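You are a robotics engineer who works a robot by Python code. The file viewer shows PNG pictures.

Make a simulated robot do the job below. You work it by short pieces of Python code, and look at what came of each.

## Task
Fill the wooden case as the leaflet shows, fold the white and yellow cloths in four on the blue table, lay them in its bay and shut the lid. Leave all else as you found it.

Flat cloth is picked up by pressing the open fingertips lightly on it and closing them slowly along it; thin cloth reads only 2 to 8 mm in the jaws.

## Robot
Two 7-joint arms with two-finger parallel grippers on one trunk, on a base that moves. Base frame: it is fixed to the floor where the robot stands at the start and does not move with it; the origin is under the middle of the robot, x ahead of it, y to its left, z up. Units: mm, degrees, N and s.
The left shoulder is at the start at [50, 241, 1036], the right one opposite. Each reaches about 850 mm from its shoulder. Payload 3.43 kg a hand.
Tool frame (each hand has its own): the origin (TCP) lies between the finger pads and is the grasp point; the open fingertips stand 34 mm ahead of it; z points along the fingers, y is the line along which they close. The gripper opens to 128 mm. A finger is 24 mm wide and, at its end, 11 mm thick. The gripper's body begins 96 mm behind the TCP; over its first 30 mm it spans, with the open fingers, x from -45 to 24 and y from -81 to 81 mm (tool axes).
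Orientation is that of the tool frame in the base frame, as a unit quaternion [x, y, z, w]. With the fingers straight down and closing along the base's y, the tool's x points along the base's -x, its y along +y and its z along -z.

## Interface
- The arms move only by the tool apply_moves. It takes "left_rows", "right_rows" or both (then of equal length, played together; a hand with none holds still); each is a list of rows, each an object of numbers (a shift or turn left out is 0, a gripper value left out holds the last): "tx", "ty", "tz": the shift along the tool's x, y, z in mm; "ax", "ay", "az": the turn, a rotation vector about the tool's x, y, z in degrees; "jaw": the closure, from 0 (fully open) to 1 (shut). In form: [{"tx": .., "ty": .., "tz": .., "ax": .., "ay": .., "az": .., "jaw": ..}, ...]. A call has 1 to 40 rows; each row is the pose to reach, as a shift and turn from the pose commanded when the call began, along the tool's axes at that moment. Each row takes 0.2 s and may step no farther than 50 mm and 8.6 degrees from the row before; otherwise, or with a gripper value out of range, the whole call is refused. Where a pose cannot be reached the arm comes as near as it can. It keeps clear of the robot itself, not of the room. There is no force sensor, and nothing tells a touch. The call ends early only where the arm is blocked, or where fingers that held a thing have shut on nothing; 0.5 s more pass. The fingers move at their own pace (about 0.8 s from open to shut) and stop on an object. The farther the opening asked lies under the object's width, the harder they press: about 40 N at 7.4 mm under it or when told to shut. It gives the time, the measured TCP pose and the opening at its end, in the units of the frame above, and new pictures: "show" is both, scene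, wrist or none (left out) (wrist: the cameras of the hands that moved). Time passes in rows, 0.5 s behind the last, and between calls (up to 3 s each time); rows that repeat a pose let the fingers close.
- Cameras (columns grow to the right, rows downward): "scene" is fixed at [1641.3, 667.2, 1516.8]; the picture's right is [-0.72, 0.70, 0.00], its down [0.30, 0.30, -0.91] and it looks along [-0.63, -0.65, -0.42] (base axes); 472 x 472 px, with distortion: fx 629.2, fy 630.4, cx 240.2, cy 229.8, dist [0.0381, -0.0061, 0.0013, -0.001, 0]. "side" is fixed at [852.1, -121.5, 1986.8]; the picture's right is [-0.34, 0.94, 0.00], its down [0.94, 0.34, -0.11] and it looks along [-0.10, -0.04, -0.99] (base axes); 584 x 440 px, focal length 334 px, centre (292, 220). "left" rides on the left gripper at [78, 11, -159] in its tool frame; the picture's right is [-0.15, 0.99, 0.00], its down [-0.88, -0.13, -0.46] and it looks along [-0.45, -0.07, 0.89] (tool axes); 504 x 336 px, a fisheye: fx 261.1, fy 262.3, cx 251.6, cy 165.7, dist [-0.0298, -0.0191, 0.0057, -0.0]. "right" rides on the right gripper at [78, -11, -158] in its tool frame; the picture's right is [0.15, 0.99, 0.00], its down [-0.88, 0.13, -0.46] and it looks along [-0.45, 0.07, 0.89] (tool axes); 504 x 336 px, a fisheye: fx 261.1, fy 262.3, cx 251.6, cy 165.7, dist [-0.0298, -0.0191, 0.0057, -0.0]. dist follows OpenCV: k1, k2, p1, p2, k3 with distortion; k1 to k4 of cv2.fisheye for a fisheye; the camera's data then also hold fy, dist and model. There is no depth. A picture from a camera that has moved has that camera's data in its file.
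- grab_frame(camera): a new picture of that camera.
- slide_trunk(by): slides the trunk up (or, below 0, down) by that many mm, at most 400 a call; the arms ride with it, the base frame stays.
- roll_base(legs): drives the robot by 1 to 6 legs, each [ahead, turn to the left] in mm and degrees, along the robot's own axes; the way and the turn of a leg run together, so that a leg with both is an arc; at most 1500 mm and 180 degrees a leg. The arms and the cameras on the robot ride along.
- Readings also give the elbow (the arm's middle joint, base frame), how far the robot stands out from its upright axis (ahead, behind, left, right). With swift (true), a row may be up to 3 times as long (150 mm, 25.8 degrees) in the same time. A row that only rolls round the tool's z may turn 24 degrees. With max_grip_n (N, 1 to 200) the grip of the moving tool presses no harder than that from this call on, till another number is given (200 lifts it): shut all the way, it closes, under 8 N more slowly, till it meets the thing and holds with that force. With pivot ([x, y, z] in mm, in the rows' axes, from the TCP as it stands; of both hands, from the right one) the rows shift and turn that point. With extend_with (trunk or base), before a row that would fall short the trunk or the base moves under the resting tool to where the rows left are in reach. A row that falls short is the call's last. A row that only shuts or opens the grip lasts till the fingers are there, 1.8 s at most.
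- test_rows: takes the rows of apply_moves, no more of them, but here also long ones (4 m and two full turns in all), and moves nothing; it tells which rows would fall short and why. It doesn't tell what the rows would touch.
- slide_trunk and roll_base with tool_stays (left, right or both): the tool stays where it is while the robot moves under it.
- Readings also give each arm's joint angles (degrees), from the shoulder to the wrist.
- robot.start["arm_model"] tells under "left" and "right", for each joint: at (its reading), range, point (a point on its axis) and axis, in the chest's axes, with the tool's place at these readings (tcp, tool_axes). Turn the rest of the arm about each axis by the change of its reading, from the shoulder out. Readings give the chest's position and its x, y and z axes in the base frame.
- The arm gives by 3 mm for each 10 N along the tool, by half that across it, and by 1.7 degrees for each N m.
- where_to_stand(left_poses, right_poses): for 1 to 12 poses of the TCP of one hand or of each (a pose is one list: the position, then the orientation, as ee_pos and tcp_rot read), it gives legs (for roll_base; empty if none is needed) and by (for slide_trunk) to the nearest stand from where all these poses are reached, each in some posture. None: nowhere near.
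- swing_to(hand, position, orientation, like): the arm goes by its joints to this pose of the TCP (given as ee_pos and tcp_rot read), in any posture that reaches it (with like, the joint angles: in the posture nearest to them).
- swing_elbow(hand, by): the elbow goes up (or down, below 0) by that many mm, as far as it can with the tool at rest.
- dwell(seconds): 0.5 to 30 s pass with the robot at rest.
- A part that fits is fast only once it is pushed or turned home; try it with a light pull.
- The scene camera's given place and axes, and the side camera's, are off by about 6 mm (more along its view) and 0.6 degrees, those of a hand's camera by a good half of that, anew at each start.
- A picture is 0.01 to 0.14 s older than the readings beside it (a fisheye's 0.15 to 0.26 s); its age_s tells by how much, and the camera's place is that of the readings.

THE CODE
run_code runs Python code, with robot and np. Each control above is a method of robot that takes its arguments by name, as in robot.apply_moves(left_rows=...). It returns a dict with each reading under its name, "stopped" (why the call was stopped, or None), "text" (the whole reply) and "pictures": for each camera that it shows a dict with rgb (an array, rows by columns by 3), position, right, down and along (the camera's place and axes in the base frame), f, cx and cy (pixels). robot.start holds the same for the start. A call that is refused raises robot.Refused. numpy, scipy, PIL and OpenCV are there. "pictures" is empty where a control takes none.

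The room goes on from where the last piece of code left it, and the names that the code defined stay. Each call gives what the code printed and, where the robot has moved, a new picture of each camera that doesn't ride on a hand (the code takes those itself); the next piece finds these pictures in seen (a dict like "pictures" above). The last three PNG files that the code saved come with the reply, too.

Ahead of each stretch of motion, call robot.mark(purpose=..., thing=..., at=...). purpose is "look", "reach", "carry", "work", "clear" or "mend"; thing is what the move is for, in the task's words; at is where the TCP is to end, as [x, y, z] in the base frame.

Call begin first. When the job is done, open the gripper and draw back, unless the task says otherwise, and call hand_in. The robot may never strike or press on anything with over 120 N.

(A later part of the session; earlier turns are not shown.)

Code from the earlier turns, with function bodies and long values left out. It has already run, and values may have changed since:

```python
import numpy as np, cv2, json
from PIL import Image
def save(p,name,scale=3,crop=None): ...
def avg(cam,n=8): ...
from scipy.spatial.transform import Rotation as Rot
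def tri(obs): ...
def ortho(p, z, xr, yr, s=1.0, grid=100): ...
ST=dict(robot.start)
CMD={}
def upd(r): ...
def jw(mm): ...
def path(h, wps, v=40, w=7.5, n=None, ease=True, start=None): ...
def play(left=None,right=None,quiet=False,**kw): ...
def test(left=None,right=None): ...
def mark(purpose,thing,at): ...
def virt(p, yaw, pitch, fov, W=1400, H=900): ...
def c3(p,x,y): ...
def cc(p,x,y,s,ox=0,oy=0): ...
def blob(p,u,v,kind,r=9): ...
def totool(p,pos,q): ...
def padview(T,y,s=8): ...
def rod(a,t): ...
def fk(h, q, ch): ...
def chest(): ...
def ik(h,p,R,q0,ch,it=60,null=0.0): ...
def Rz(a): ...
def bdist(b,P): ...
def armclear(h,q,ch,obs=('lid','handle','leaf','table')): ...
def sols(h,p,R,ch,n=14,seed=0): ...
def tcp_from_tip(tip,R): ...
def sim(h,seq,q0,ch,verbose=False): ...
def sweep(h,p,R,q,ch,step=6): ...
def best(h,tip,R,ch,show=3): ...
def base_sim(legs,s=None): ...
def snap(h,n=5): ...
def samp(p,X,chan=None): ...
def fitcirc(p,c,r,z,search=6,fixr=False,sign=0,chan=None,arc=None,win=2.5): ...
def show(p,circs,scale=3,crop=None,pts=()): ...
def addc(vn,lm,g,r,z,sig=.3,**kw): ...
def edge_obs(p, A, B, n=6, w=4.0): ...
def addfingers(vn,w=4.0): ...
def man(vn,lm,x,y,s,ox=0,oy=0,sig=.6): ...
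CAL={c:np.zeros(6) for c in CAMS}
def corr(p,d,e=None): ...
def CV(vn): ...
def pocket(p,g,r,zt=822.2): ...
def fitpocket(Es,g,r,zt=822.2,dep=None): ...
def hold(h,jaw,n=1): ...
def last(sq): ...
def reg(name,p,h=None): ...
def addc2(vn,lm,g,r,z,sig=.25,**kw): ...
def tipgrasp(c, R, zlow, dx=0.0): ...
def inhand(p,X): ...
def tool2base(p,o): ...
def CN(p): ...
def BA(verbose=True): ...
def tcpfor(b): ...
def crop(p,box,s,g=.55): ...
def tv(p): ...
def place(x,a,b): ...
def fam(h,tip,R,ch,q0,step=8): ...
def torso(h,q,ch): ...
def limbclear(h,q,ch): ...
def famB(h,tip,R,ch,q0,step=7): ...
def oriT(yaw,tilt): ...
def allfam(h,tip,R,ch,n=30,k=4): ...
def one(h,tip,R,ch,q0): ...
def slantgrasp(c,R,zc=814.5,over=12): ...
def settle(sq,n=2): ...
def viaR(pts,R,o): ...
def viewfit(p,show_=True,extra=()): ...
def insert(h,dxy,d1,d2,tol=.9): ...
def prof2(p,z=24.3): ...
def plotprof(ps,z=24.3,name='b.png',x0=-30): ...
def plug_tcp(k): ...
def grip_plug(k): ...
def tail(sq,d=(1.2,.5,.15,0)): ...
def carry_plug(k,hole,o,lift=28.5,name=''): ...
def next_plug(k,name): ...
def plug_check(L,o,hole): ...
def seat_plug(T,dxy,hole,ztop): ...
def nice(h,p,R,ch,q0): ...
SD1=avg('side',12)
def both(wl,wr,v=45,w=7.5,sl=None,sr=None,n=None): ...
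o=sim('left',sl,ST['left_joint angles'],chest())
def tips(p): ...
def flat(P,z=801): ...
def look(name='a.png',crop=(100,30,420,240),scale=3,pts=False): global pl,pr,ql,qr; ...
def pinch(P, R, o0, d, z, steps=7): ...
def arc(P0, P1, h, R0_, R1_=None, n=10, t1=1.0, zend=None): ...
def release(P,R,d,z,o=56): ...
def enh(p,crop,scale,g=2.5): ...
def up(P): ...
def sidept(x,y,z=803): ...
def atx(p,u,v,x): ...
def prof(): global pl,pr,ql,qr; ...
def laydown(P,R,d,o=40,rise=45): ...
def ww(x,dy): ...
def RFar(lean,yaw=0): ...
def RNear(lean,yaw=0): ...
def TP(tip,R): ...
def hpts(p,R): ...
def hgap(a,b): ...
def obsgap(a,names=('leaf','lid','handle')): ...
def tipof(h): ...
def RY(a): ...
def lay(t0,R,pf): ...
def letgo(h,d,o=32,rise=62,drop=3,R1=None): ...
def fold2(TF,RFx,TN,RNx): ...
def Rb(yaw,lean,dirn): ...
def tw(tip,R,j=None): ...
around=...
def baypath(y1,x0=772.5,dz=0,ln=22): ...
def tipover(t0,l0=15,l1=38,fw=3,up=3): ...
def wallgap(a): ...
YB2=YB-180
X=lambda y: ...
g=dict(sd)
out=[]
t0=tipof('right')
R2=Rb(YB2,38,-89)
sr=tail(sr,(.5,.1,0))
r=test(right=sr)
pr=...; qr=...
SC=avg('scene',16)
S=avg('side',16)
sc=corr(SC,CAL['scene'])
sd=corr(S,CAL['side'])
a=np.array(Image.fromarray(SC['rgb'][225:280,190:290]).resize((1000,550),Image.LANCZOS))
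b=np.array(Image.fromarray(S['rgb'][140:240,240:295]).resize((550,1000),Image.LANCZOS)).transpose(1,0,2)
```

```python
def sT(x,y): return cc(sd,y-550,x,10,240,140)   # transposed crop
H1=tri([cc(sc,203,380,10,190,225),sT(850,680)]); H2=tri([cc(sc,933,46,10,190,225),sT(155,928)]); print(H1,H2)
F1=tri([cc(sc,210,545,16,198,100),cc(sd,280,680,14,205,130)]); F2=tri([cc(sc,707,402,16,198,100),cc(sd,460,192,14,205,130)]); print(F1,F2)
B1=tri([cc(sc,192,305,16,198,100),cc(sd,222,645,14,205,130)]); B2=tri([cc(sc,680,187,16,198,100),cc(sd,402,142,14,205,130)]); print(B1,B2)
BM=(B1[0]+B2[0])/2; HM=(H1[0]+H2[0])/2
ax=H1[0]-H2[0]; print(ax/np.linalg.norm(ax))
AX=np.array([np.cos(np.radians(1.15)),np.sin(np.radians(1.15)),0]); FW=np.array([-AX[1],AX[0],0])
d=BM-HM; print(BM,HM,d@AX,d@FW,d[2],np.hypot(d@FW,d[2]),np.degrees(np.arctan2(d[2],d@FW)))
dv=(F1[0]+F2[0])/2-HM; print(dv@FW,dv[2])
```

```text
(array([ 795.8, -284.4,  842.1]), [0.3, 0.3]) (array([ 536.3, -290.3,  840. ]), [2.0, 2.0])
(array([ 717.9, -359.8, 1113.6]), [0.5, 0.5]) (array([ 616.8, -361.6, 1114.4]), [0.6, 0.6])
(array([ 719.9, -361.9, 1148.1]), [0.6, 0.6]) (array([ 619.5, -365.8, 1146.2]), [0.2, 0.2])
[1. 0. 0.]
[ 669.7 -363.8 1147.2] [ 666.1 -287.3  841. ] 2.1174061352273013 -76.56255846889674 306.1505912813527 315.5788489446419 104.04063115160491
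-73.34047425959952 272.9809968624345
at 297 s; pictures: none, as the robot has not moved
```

```python
HP=np.array([666.1,-287.3,840.3]); XG=12.
def bar(th,rad=316.2): return HP+AX*XG+rad*(np.cos(np.radians(th))*FW+np.sin(np.radians(th))*np.array([0,0,1.]))
def RH(phi,psi):
    R=Rb(YB2,90-phi,-88.85)
    for s in(1,-1):
        Q=R*Rot.from_euler('y',s*psi,degrees=True)
        if Q.as_matrix()[0,2]<=R.as_matrix()[0,2]: return Q
def gp(B,R,j=None,back=0,dep=12): return (B-R.as_matrix()[:,2]*(34-dep+back),R,j)
R0h=RH(24,14); B0=bar(104.05); print(B0,R0h.as_matrix()[:,2])
up3=np.array([0,0,2.5])
app=path('right',[tw((690,-205,1040),RH(42,5),jw(28)),gp(B0+[0,0,8],RH(26,13),jw(24),back=85),gp(B0+up3,R0h,jw(24),back=42)],v=42); app=tail(app,(.5,.1,0))
app2=path('right',[gp(B0+up3*.4,R0h,jw(24))],v=18,start=app[-1])
def arcrows(t0,t1,n,j,ease=(.5,.5)):
    sp=np.ones(n); sp[0]=ease[0]; sp[-1]=ease[1]; th=t0+(t1-t0)*np.cumsum(sp)/sp.sum()
    return [gp(bar(t),RH(np.interp(t,[4,40,80,104],[36,38,32,24]),np.interp(t,[4,60,104],[14,14,14])),j) for t in th]
ar=arcrows(104.05,4,16,1.0)
print([round(obsgap(a,('lid',))) for a in app+app2])
r=test(right=app+app2+ar)
o=sim('right',app+app2+ar,ST['right_joint angles'],chest())
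for x in o[::2]: print(np.round(x[0]),round(x[1],1),np.round(x[3]))
```

```text
[ 679.6 -363.8 1147. ] [-0.2 -0.9 -0.4]
[117, 115, 110, 103, 94, 86, 84, 70, 41, 23, 22, 22, 16, 11, 7, 5]
every row is in reach
Traceback (most recent call last):
  File "code163", line 19, in <module>
    o=sim('right',app+app2+ar,ST['right_joint angles'],chest())
  File "code15", line 5, in sim
    q,e,a,pts=ik(h,np.array(p),R,q,ch,25); out.append((q,e,a,pts[3],armclear(h,q,ch)))
              ~~^^^^^^^^^^^^^^^^^^^^^^^^^
  File "code14", line 20, in ik
    tp,tR,pts,axs=fk(h,q,ch)
                  ~~^^^^^^^^
  File "code14", line 11, in fk
    p=R@PT[h][i]+t; a=R@AX[h][i]; pts.append(p);axs.append(a)
                        ~~^^^
IndexError: only integers, slices (`:`), ellipsis (`...`), numpy.newaxis (`None`) and integer or boolean arrays are valid indices
at 297 s; pictures: scene, side
```

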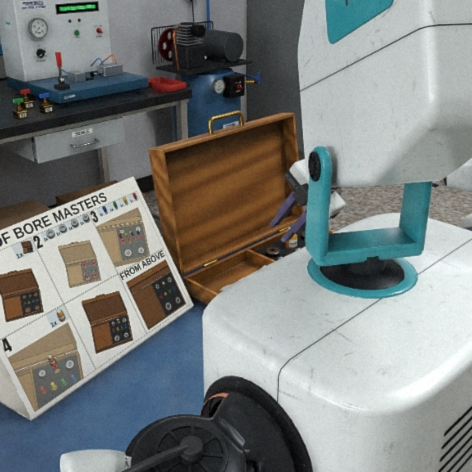

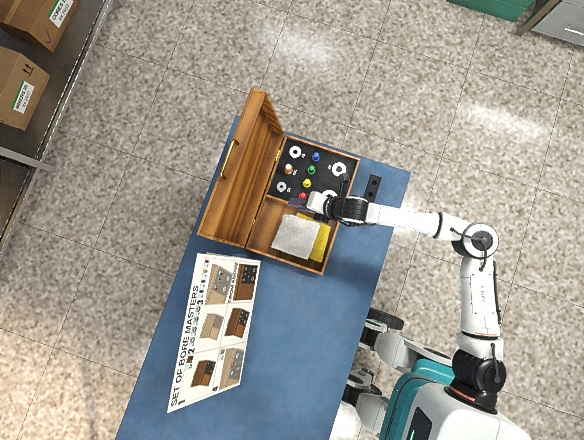

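```python
HX=np.array([np.cos(np.radians(1.15)),np.sin(np.radians(1.15)),0])
AX={h:np.array(robot.start['arm_model'][h]['axis'],float) for h in('left','right')}
for h in AX: AX[h]/=np.linalg.norm(AX[h],axis=1)[:,None]
def bar(th,rad=316.2): return HP+HX*XG+rad*(np.cos(np.radians(th))*FW+np.sin(np.radians(th))*np.array([0,0,1.]))
print(fk('right',np.array(ST['right_joint angles']),chest())[0],ST['right_ee_pos'])
o=sim('right',app+app2+ar,ST['right_joint angles'],chest())
for x in o[::3]+[o[-1]]: print(np.round(x[0]),round(x[1],1),np.round(x[3]))
mark('reach','lid',app2[-1][0])
play(right=app)
pr=snap('right',10); qr=CN(pr)
pts=[B0+HX*s for s in(-50,-25,0,25)]
Image.fromarray(show(qr,[],scale=5,crop=(170,20,340,220),pts=pts)).save('a.png'); save(pr,'b.png',2)
save(avg('scene',6),'c.png',8,(190,80,300,160))
```

```text
[ 688.8 -149.   951.9] [689.1, -149.3, 952.3]
[ 103.   75. -105.   84.  -94.   51.  102.] 0.0 [ 660.  291. 1166.]
[ 111.   73. -101.   86. -104.   52.  110.] 0.0 [ 663.  286. 1182.]
[ 115.   62.  -98.   75. -111.   52.  116.] 0.0 [ 690.  242. 1214.]
[ 109.   53.  -99.   61. -116.   41.  120.] 0.0 [ 721.  197. 1211.]
[ 108.   51.  -99.   59. -115.   40.  119.] 0.0 [ 725.  192. 1209.]
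[ 104.   44.  -98.   45. -109.   35.  110.] 0.0 [ 753.  163. 1203.]
[ 113.   61. -101.   73. -114.   49.  118.] 0.0 [ 693.  236. 1210.]
[ 119.   79. -101.   98. -117.   60.  121.] 0.0 [ 653.  319. 1182.]
[ 119.   97. -102.  117. -119.   64.  121.] 0.0 [ 642.  402. 1136.]
[ 114.  113. -109.  129. -130.   54.  123.] 0.0 [ 659.  484. 1099.]
[ 113.  121. -130.  129. -153.   38.  132.] 0.0 [ 678.  522. 1077.]
[ 115.  122. -135.  127. -157.   36.  134.] 0.0 [ 681.  523. 1069.]
t 299.8 stopped None base [1195.9, 448.6, -89.2] chest [1192.9, 447.6, 1147.2]
  right [ 693.3 -306.2 1174.4] err [-0.7  0.6 -0.4] rot err [ 0.   0.  -0.1] open 24.8 J [109.0, 52.7, -99.4, 61.2, -116.3, 40.8, 120.2] elb [720.0, 198.0, 1210.0]
at 300 s; pictures: scene, side, a.png, b.png, c.png
```

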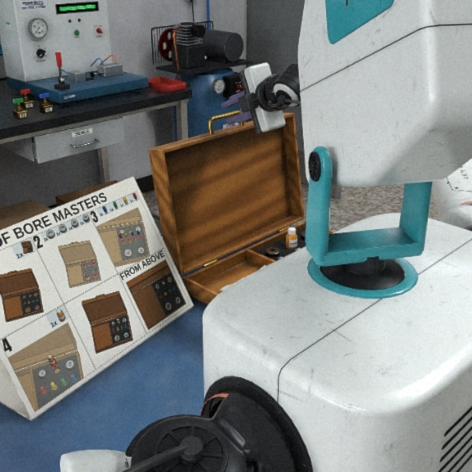

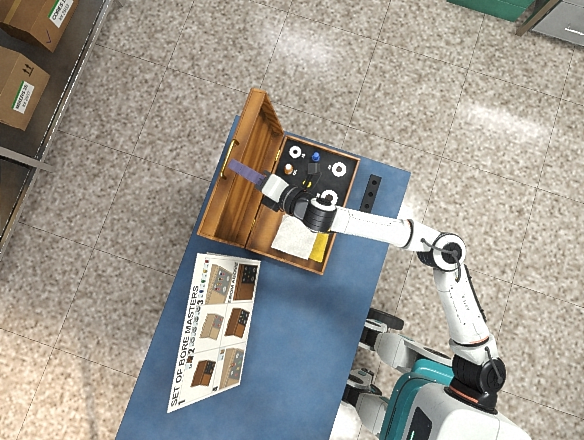

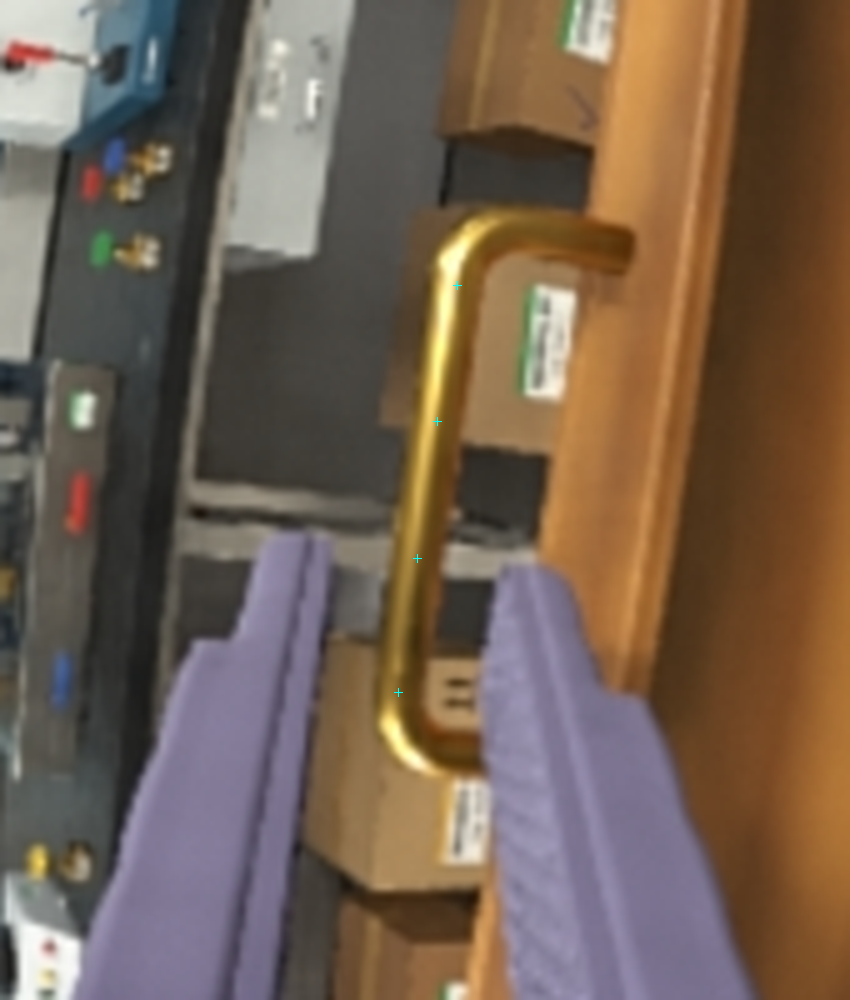

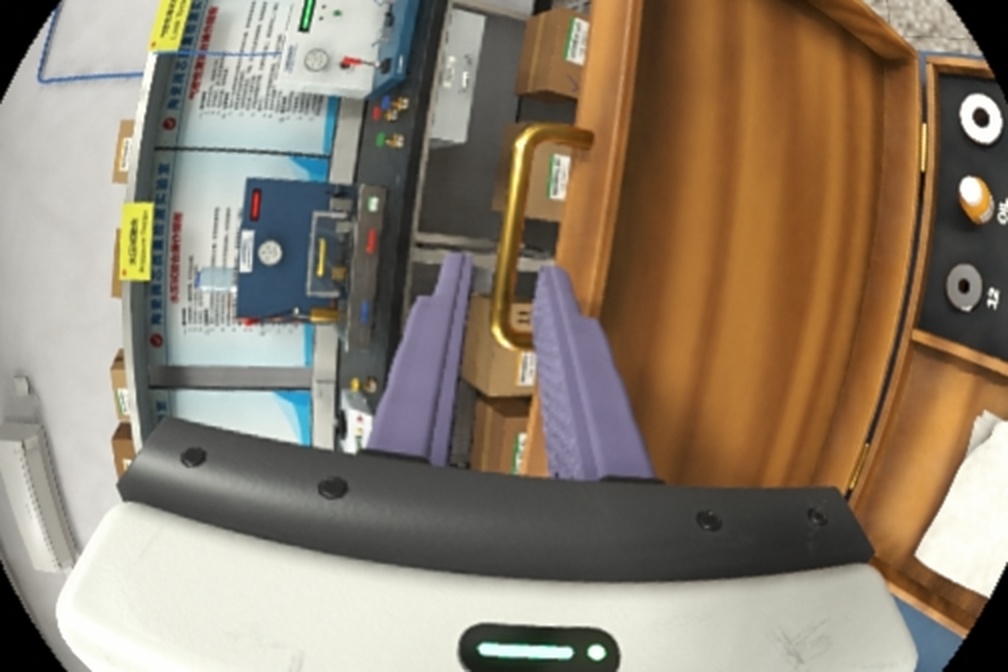

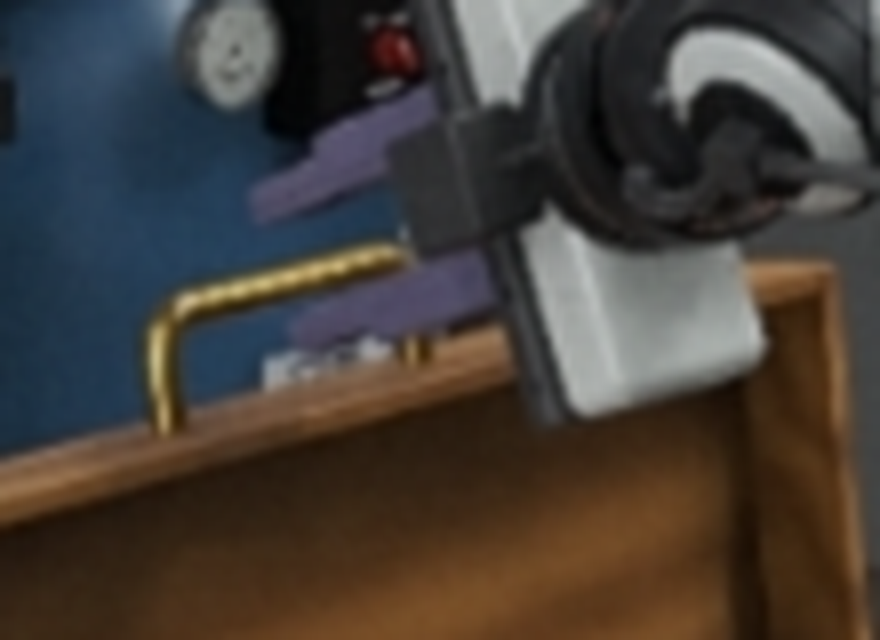

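```python
G0h=gp(B0,R0h,jw(24))
sq=path('right',[gp(B0+up3*.4,R0h,jw(24))],v=18)+[G0h]
mark('reach','lid',G0h[0])
play(right=sq,quiet=True)
play(right=[(G0h[0],R0h,1.0)],max_grip_n=20)
pr=snap('right',6); qr=CN(pr); Image.fromarray(show(qr,[],scale=5,crop=(170,20,340,220),pts=[B0+HX*s for s in(-50,-25,0,25)])).save('a.png')
save(avg('side',6),'b.png',10,(200,120,290,210))
```

```text
t 302.4 stopped None base [1195.9, 448.5, -89.2] chest [1192.9, 447.4, 1147.1]
  right [ 683.9 -343.9 1155.3] err [-0.7  0.3 -0.4] rot err [ 0.2 -0.3 -0.2] open 9.9 J [103.9, 44.4, -97.2, 44.6, -108.9, 35.5, 110.3] elb [753.0, 162.0, 1201.0]
at 302 s; pictures: scene, side, a.png, b.png
```

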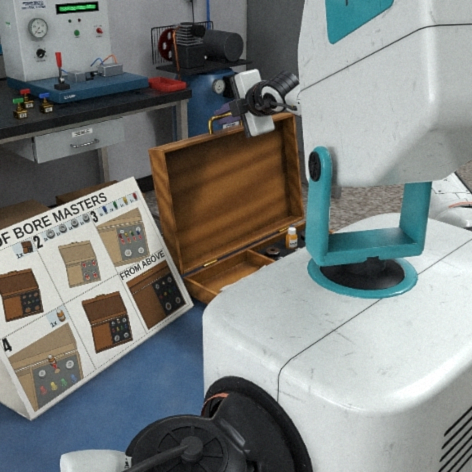

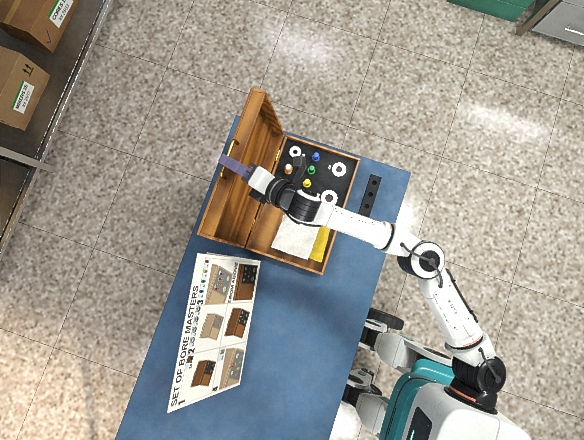

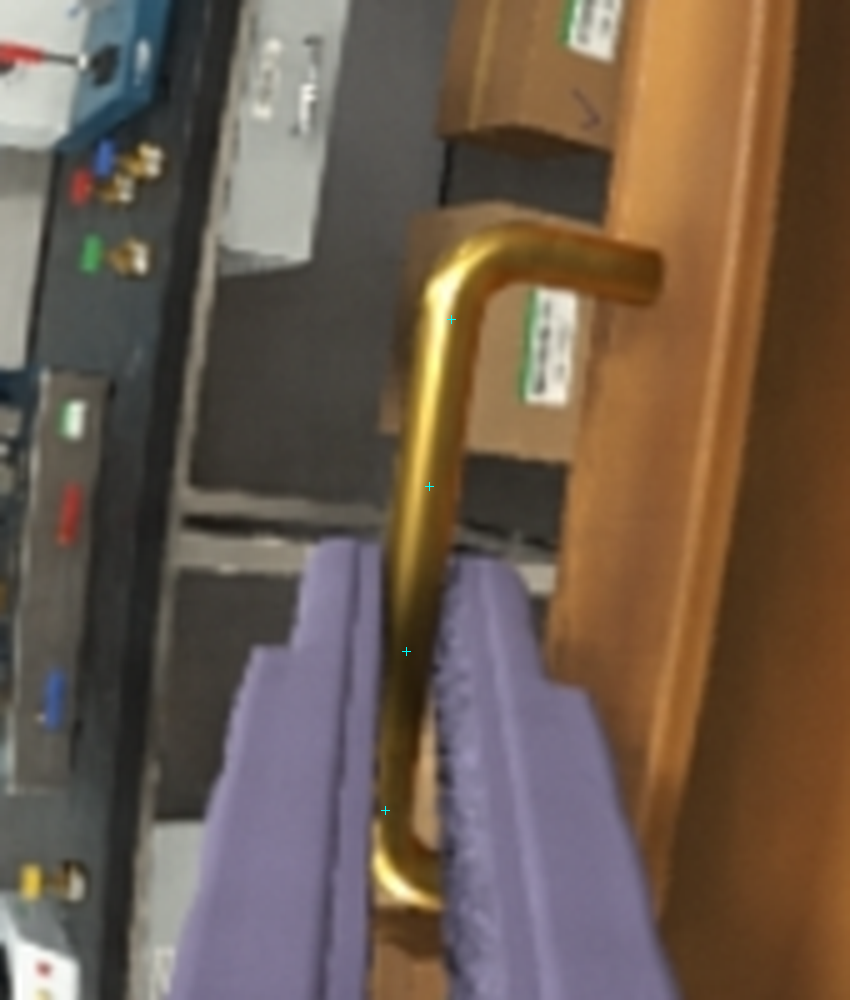

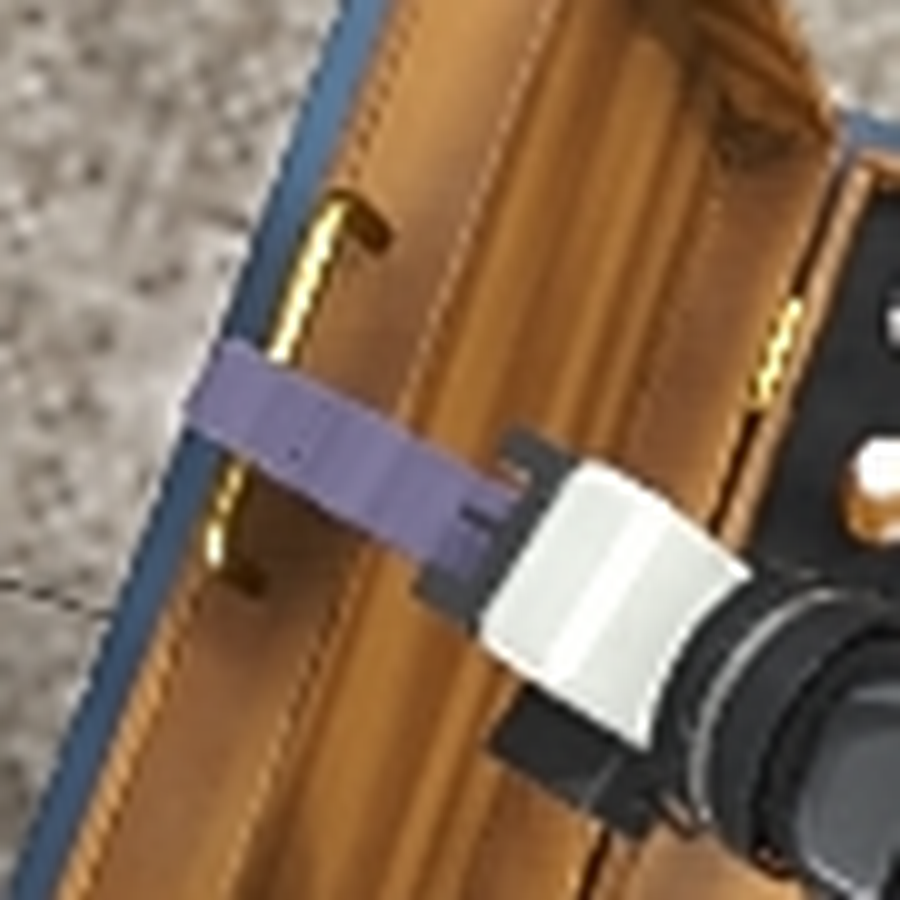

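```python
a1=arcrows(104.05,68,7,1.0,(.45,.5))
mark('work','lid',gp(bar(4),RH(36,14))[0])
play(right=a1)
pr=snap('right',6); qr=CN(pr); B=bar(68)
Image.fromarray(show(qr,[],scale=5,crop=(170,20,340,220),pts=[B+HX*s for s in(-50,-25,0,25)])).save('a.png')
save(avg('side',6),'b.png',5,(190,80,390,290))
```

```text
t 304.3 stopped None base [1196.0, 448.5, -89.2] chest [1193.3, 447.9, 1147.8]
  right [ 680.2 -147.8 1147.2] err [-0.5  3.   1.8] rot err [-0.6 -0.4  0. ] open 9.9 J [116.3, 79.1, -97.5, 97.6, -116.8, 60.1, 120.9] elb [653.0, 319.0, 1180.0]
at 304 s; pictures: scene, side, a.png, b.png
```

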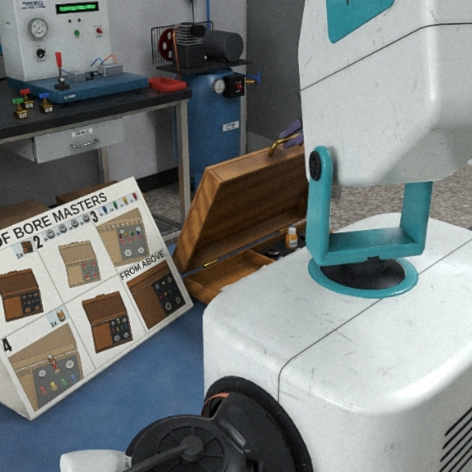

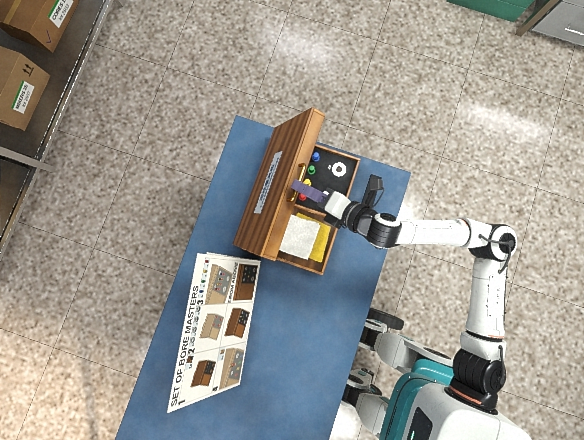

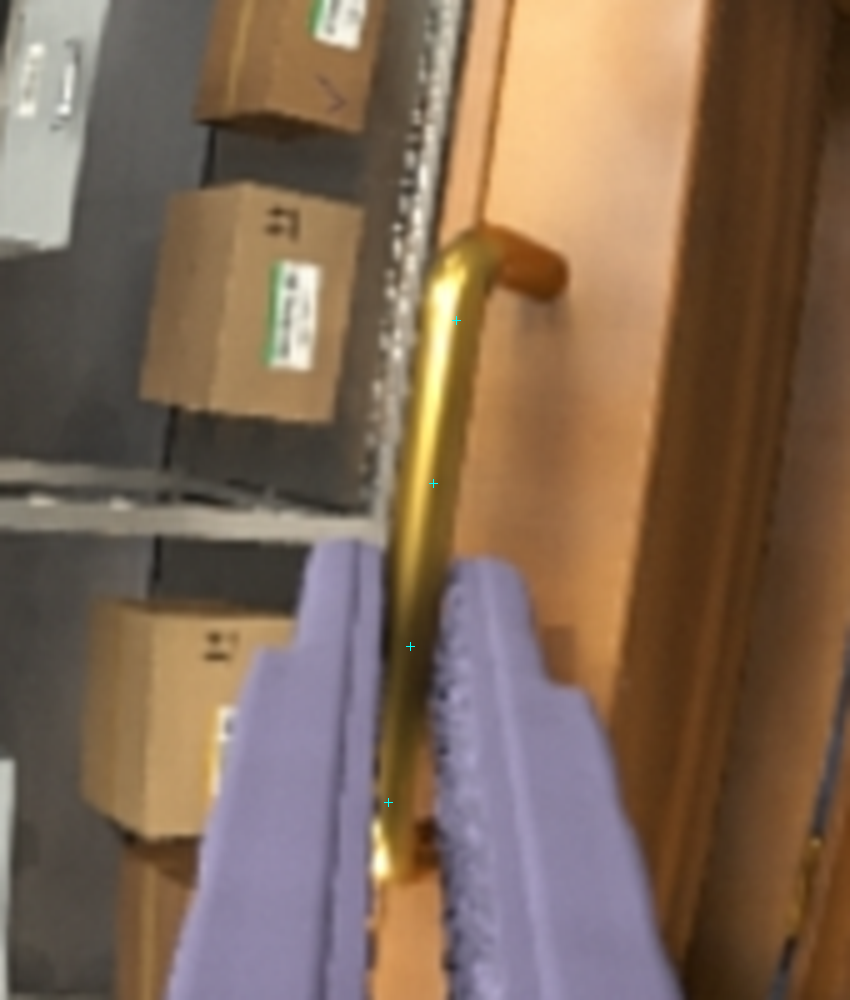

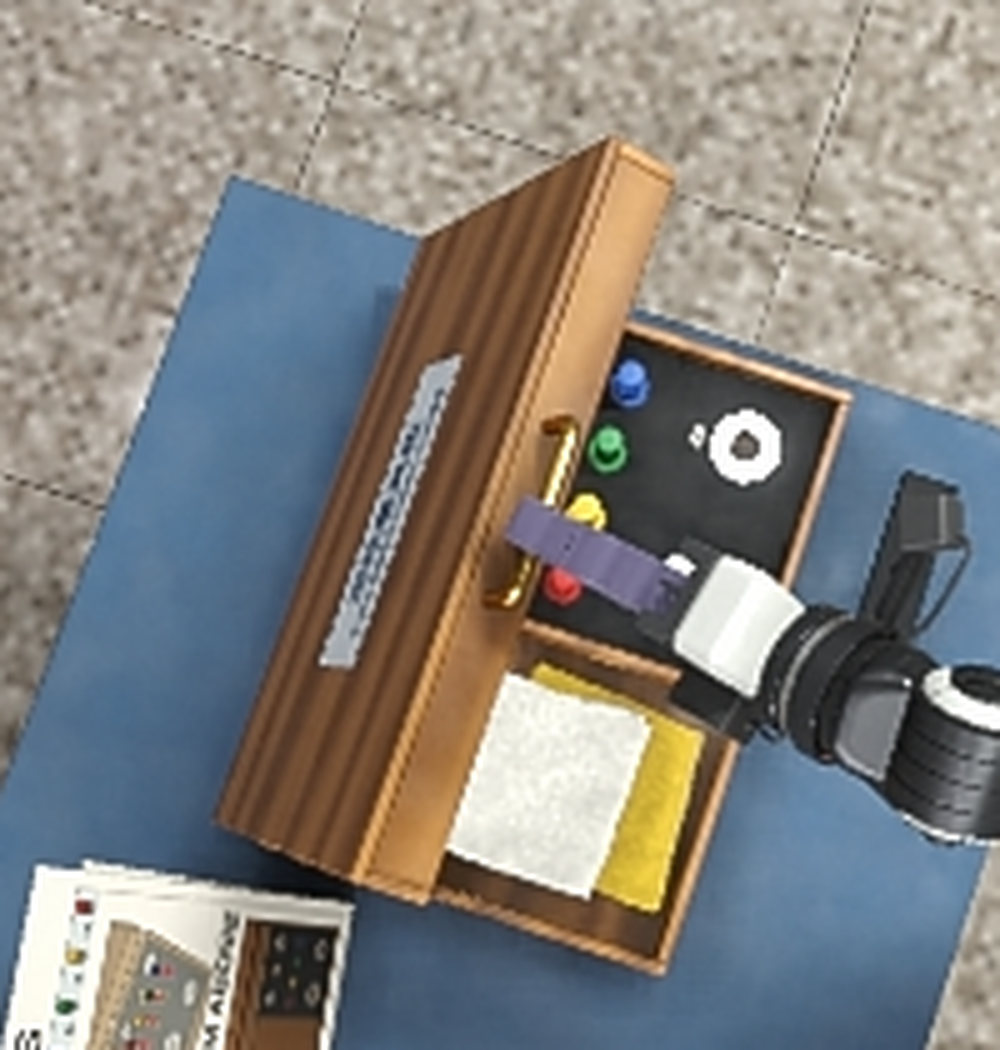

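```python
ths=[65,59.5,52.5,45,37.5,30,23,17,12,8.3,5.8,4.4,3.8]
a2=[gp(bar(t,317.5),RH(np.interp(t,[4,40,80,104],[36,38,32,24]),14),jw(13.5)) for t in ths]
r=test(right=a2)
if 'every row' in r['text']:
    mark('work','lid',a2[-1][0])
    play(right=a2)
    pr=snap('right',8); qr=CN(pr); B=bar(3.8,317.5)
    Image.fromarray(show(qr,[],scale=4,crop=(130,0,400,230),pts=[B+HX*s for s in(-50,-25,0,25)])).save('a.png')
    save(avg('side',6),'b.png',5,(210,90,410,300)); save(avg('scene',6),'c.png',4,(140,170,340,330))
```

```text
every row is in reach
t 307.4 stopped None base [1195.9, 448.5, -89.2] chest [1193.3, 447.7, 1147.8]
  right [677.2  45.9 877.2] err [ 0.5 -1.1  3.3] rot err [-0.8  0.2  0.1] open 14.5 J [115.5, 122.6, -135.5, 127.2, -158.3, 35.9, 134.3] elb [682.0, 524.0, 1068.0]
at 307 s; pictures: scene, side, a.png, b.png, c.png
```

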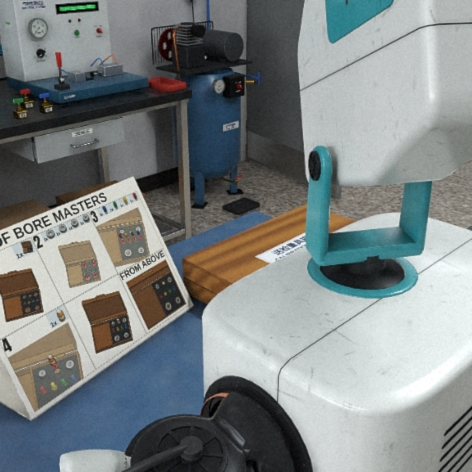

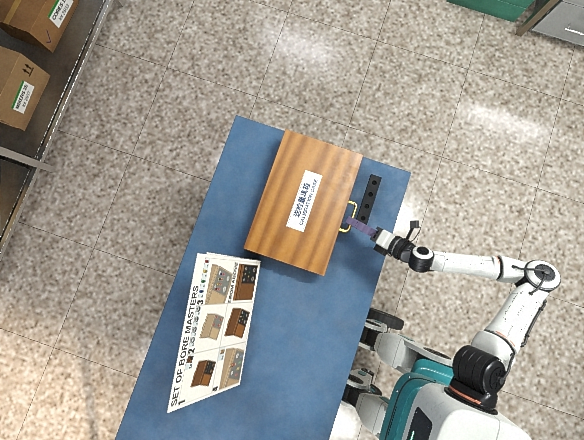

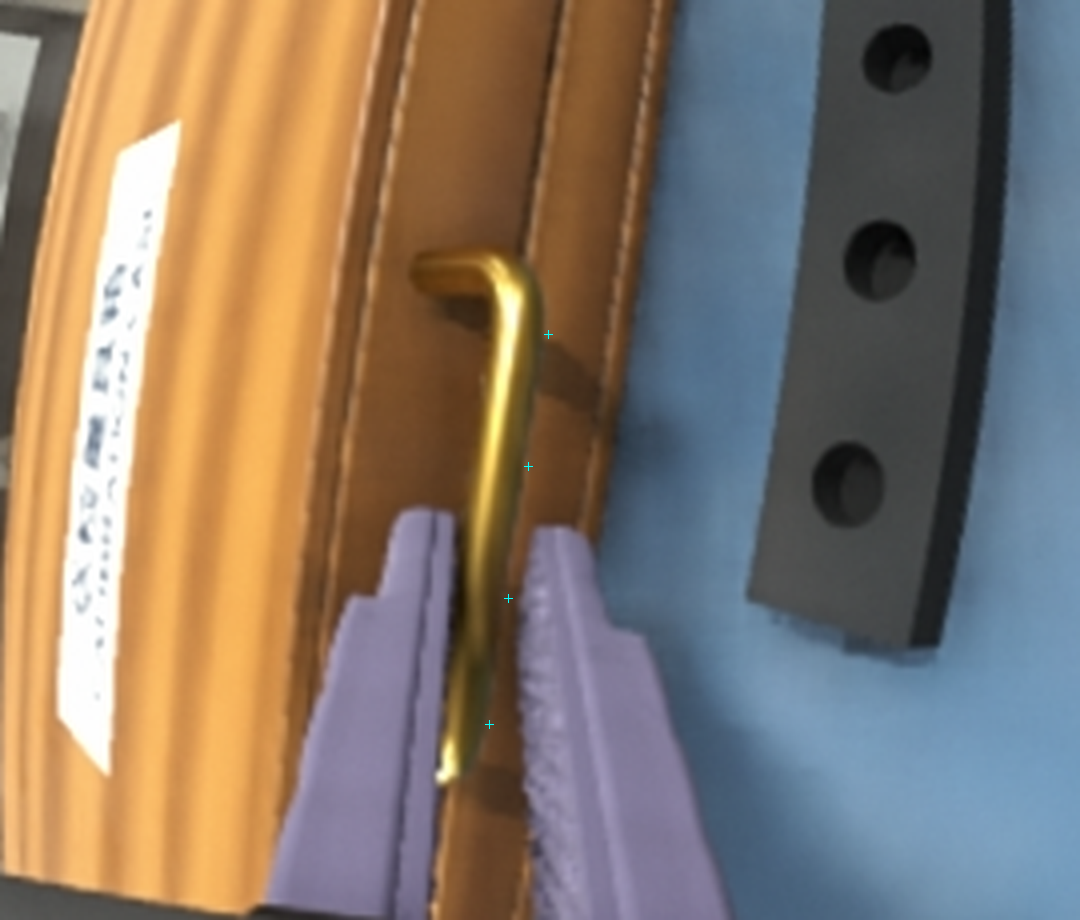

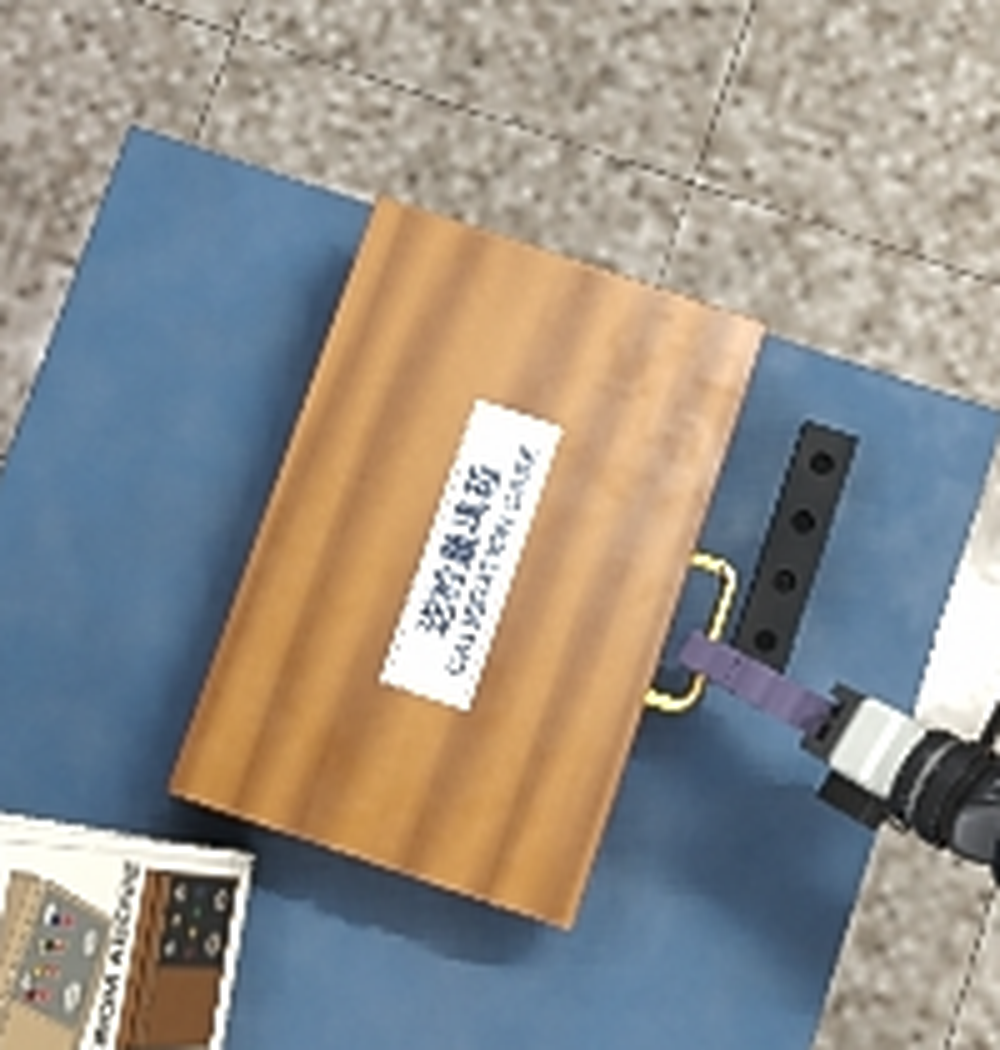

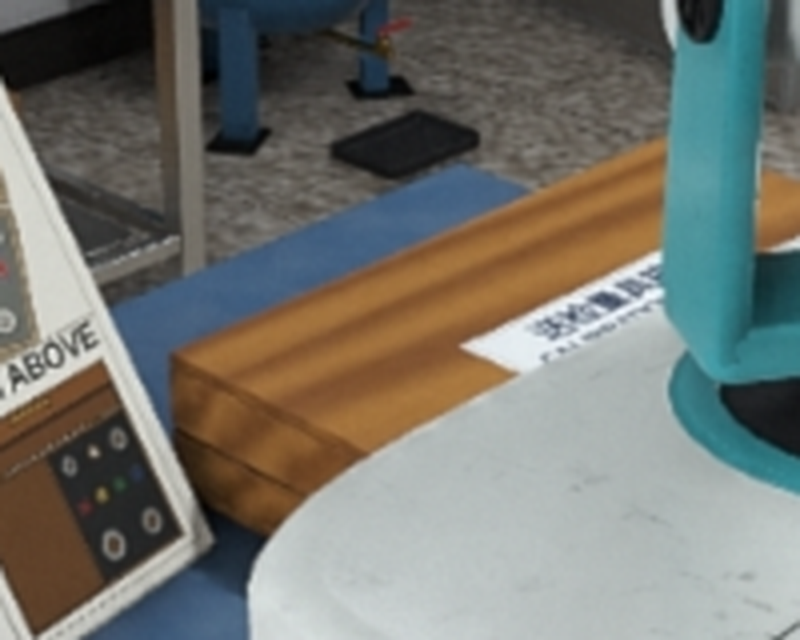

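```python
P,R=CMD['right']; z=R.as_matrix()[:,2]
s1=[(P+[0,-1,4],R,jw(30))]
mark('clear','lid',[770,95,965])
sq=s1+[(P+[0,-1,4]-z*14,R,jw(32)),(P+[0,-1,6]-z*36,R,jw(36))]
sq+=path('right',[(np.array([765,95,965.]),RH(52,10),jw(60))],v=35,start=sq[-1]); sq=tail(sq,(.3,0))
r=test(right=sq)
if 'every row' in r['text']:
    play(right=sq,max_grip_n=200)
    pr=snap('right',8); save(pr,'a.png',2)
    S=avg('side',10); sd=corr(S,CAL['side']); s0=corr(SD1,CAL['side'])
    Image.fromarray(np.vstack([ortho(s0,801,(400,1500),(-500,220),.9,100),ortho(sd,801,(400,1500),(-500,220),.9,100)])).save('b.png')
    save(avg('scene',8),'c.png',4,(140,170,340,330))
```

```text
right hand would fall short: row 6, 7, 8 (row 6: joint 4 at its end (1 is at the shoulder); short by 14.0 mm and 2.0 degrees; the last pose is in reach with the trunk moved by -100.0 mm; with extend_with the robot looks for a place from which the rows are in reach)
at 307 s; pictures: scene, side
```

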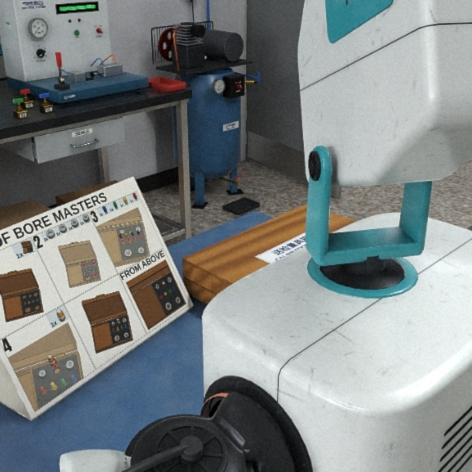

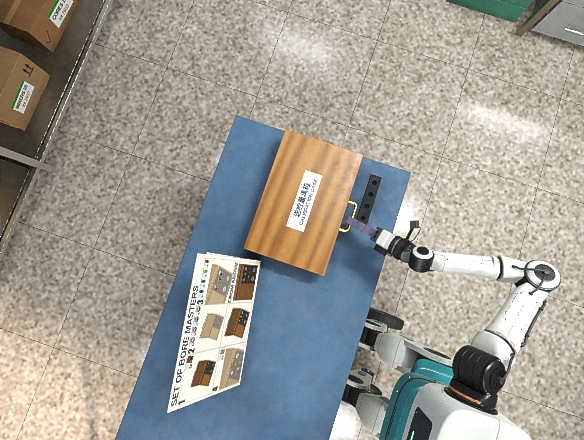

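```python
sq=s1+[(P+[0,-1,4]-z*14,R,jw(32)),(P+[0,-1,6]-z*36,R,jw(36))]
sq+=path('right',[(np.array([695,92,945.]),RH(52,9),jw(55)),(np.array([700,105,1000.]),RH(70,4),jw(80))],v=35,start=sq[-1]); sq=tail(sq,(.3,0))
sl=[(CMD['left'][0],CMD['left'][1],jw(min(80,30+10*(i+1)))) for i in range(len(sq))]
r=test(right=sq)
if 'every row' in r['text']:
    mark('clear','lid',sq[-1][0])
    play(left=sl,right=sq,max_grip_n=200)
    pr=snap('right',8); save(pr,'a.png',2)
    S=avg('side',10); sd=corr(S,CAL['side']); s0=corr(SD1,CAL['side'])
    Image.fromarray(np.vstack([ortho(s0,801,(400,1500),(-500,220),.9,100),ortho(sd,801,(400,1500),(-500,220),.9,100)])).save('b.png')
    save(avg('scene',8),'c.png',4,(140,170,340,330))
```

```text
every row is in reach
t 309.6 stopped None base [1195.9, 448.5, -89.2] chest [1193.0, 447.4, 1147.7]
  left [1560.3   19.9  960.5] err [ 0.3 -0.1  0.5] rot err [-0.1  0.1 -0.1] open 79.6 J [100.8, 68.6, -94.3, 104.9, 95.2, -94.5, -114.5] elb [1718.0, 275.0, 1171.0]
  right [700.3 105.9 999.8] err [ 0.3  0.9 -0.2] rot err [-0.  -0.   0.1] open 80.5 J [93.2, 108.8, -77.3, 123.6, -91.1, 85.3, 105.3] elb [652.0, 471.0, 1148.0]
at 310 s; pictures: scene, side, a.png, b.png, c.png
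```

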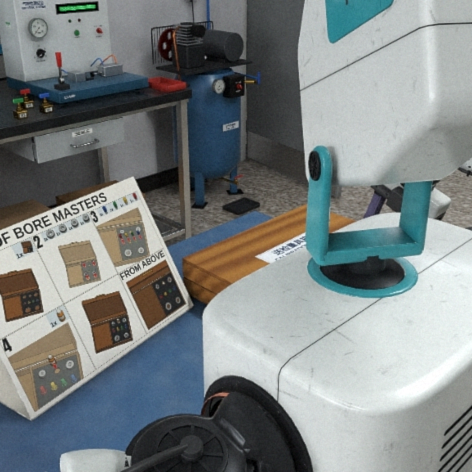

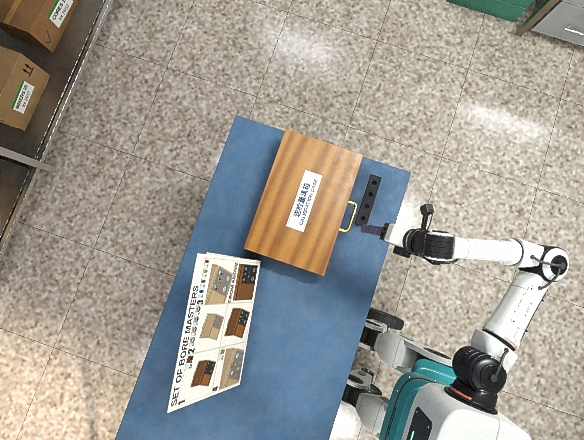

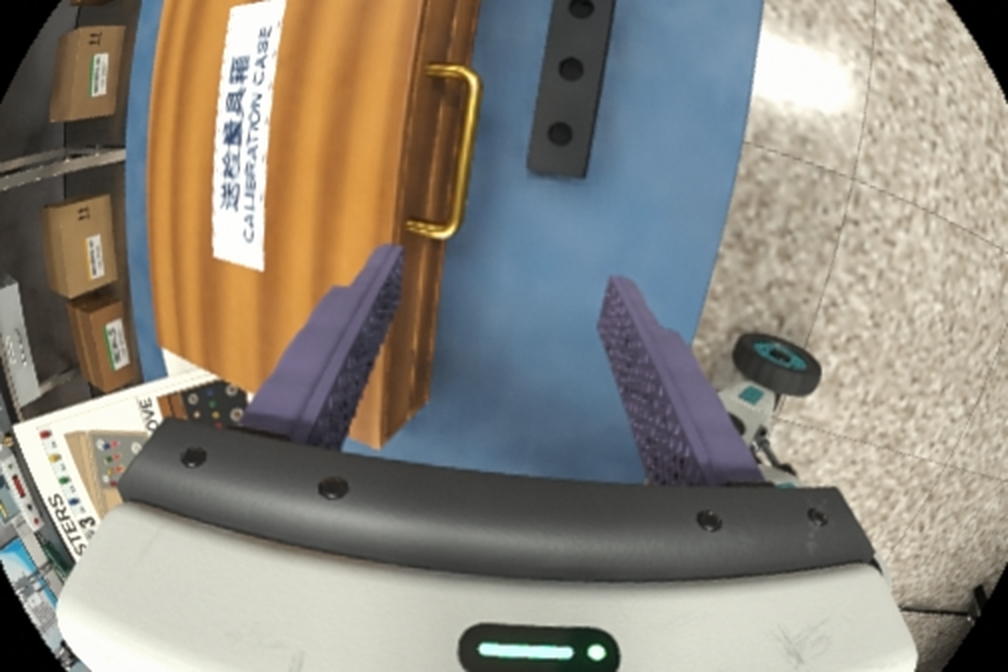

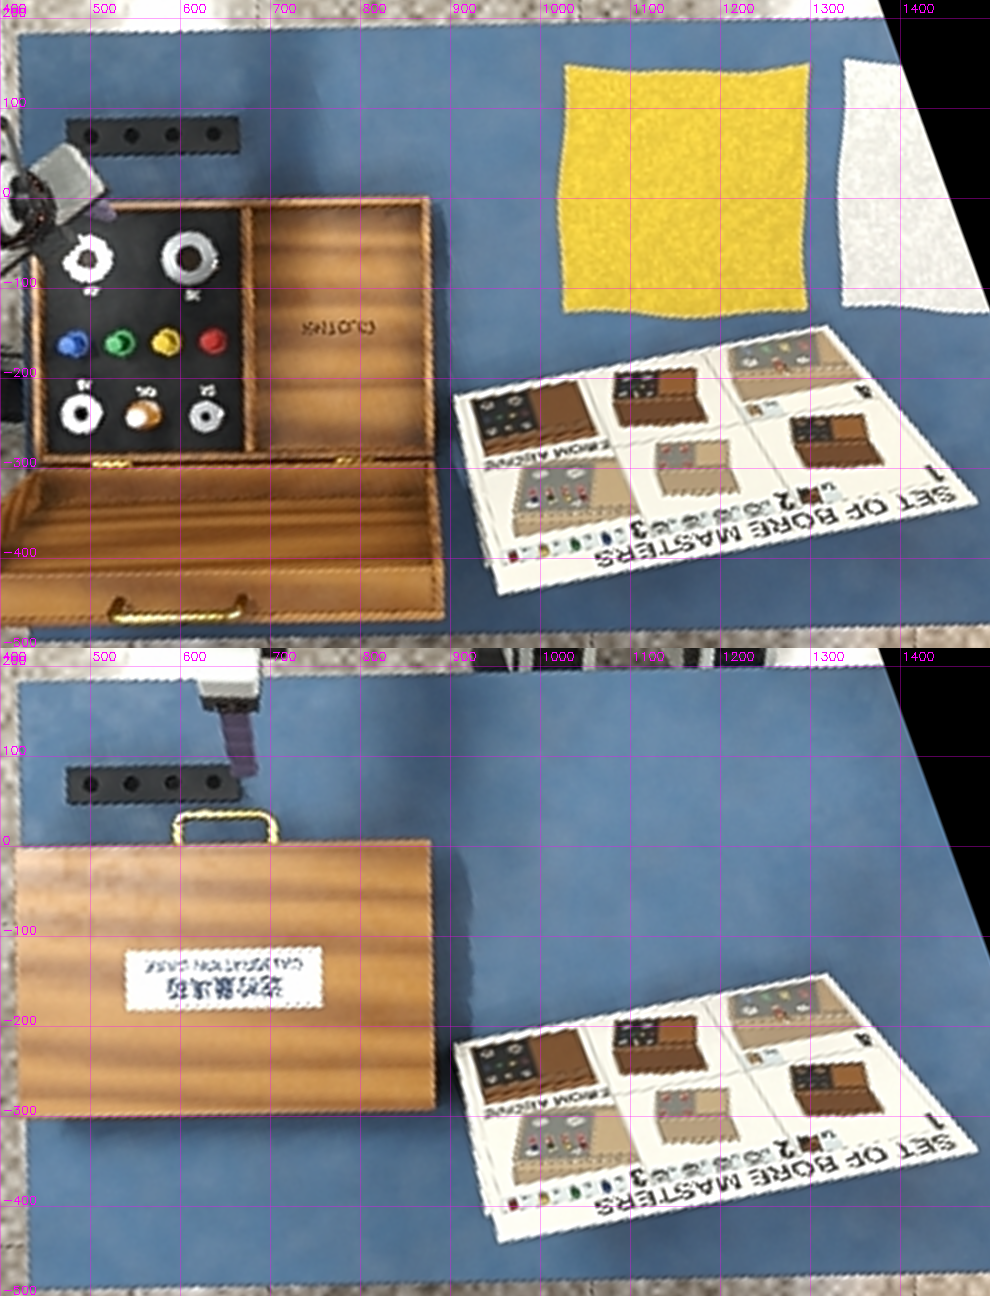

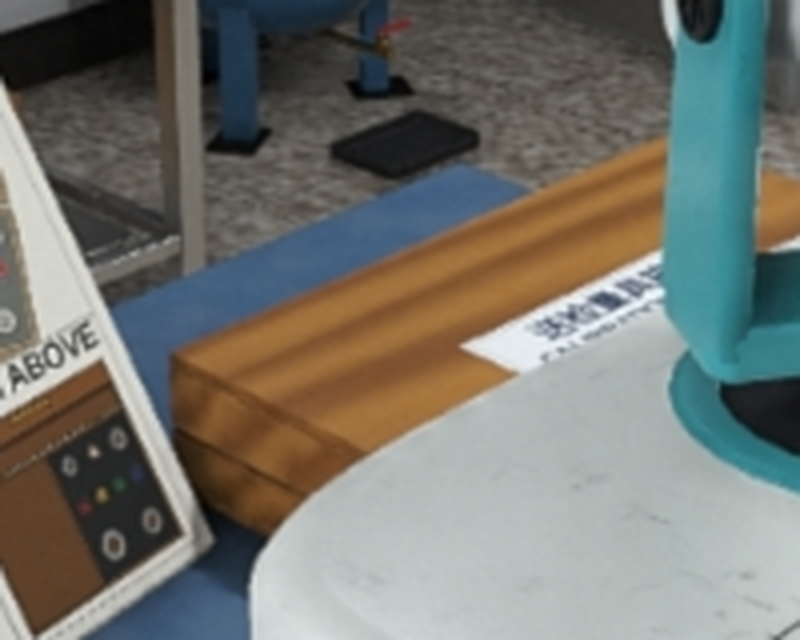

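Request:
hand_in()

```text
Handed in.
```

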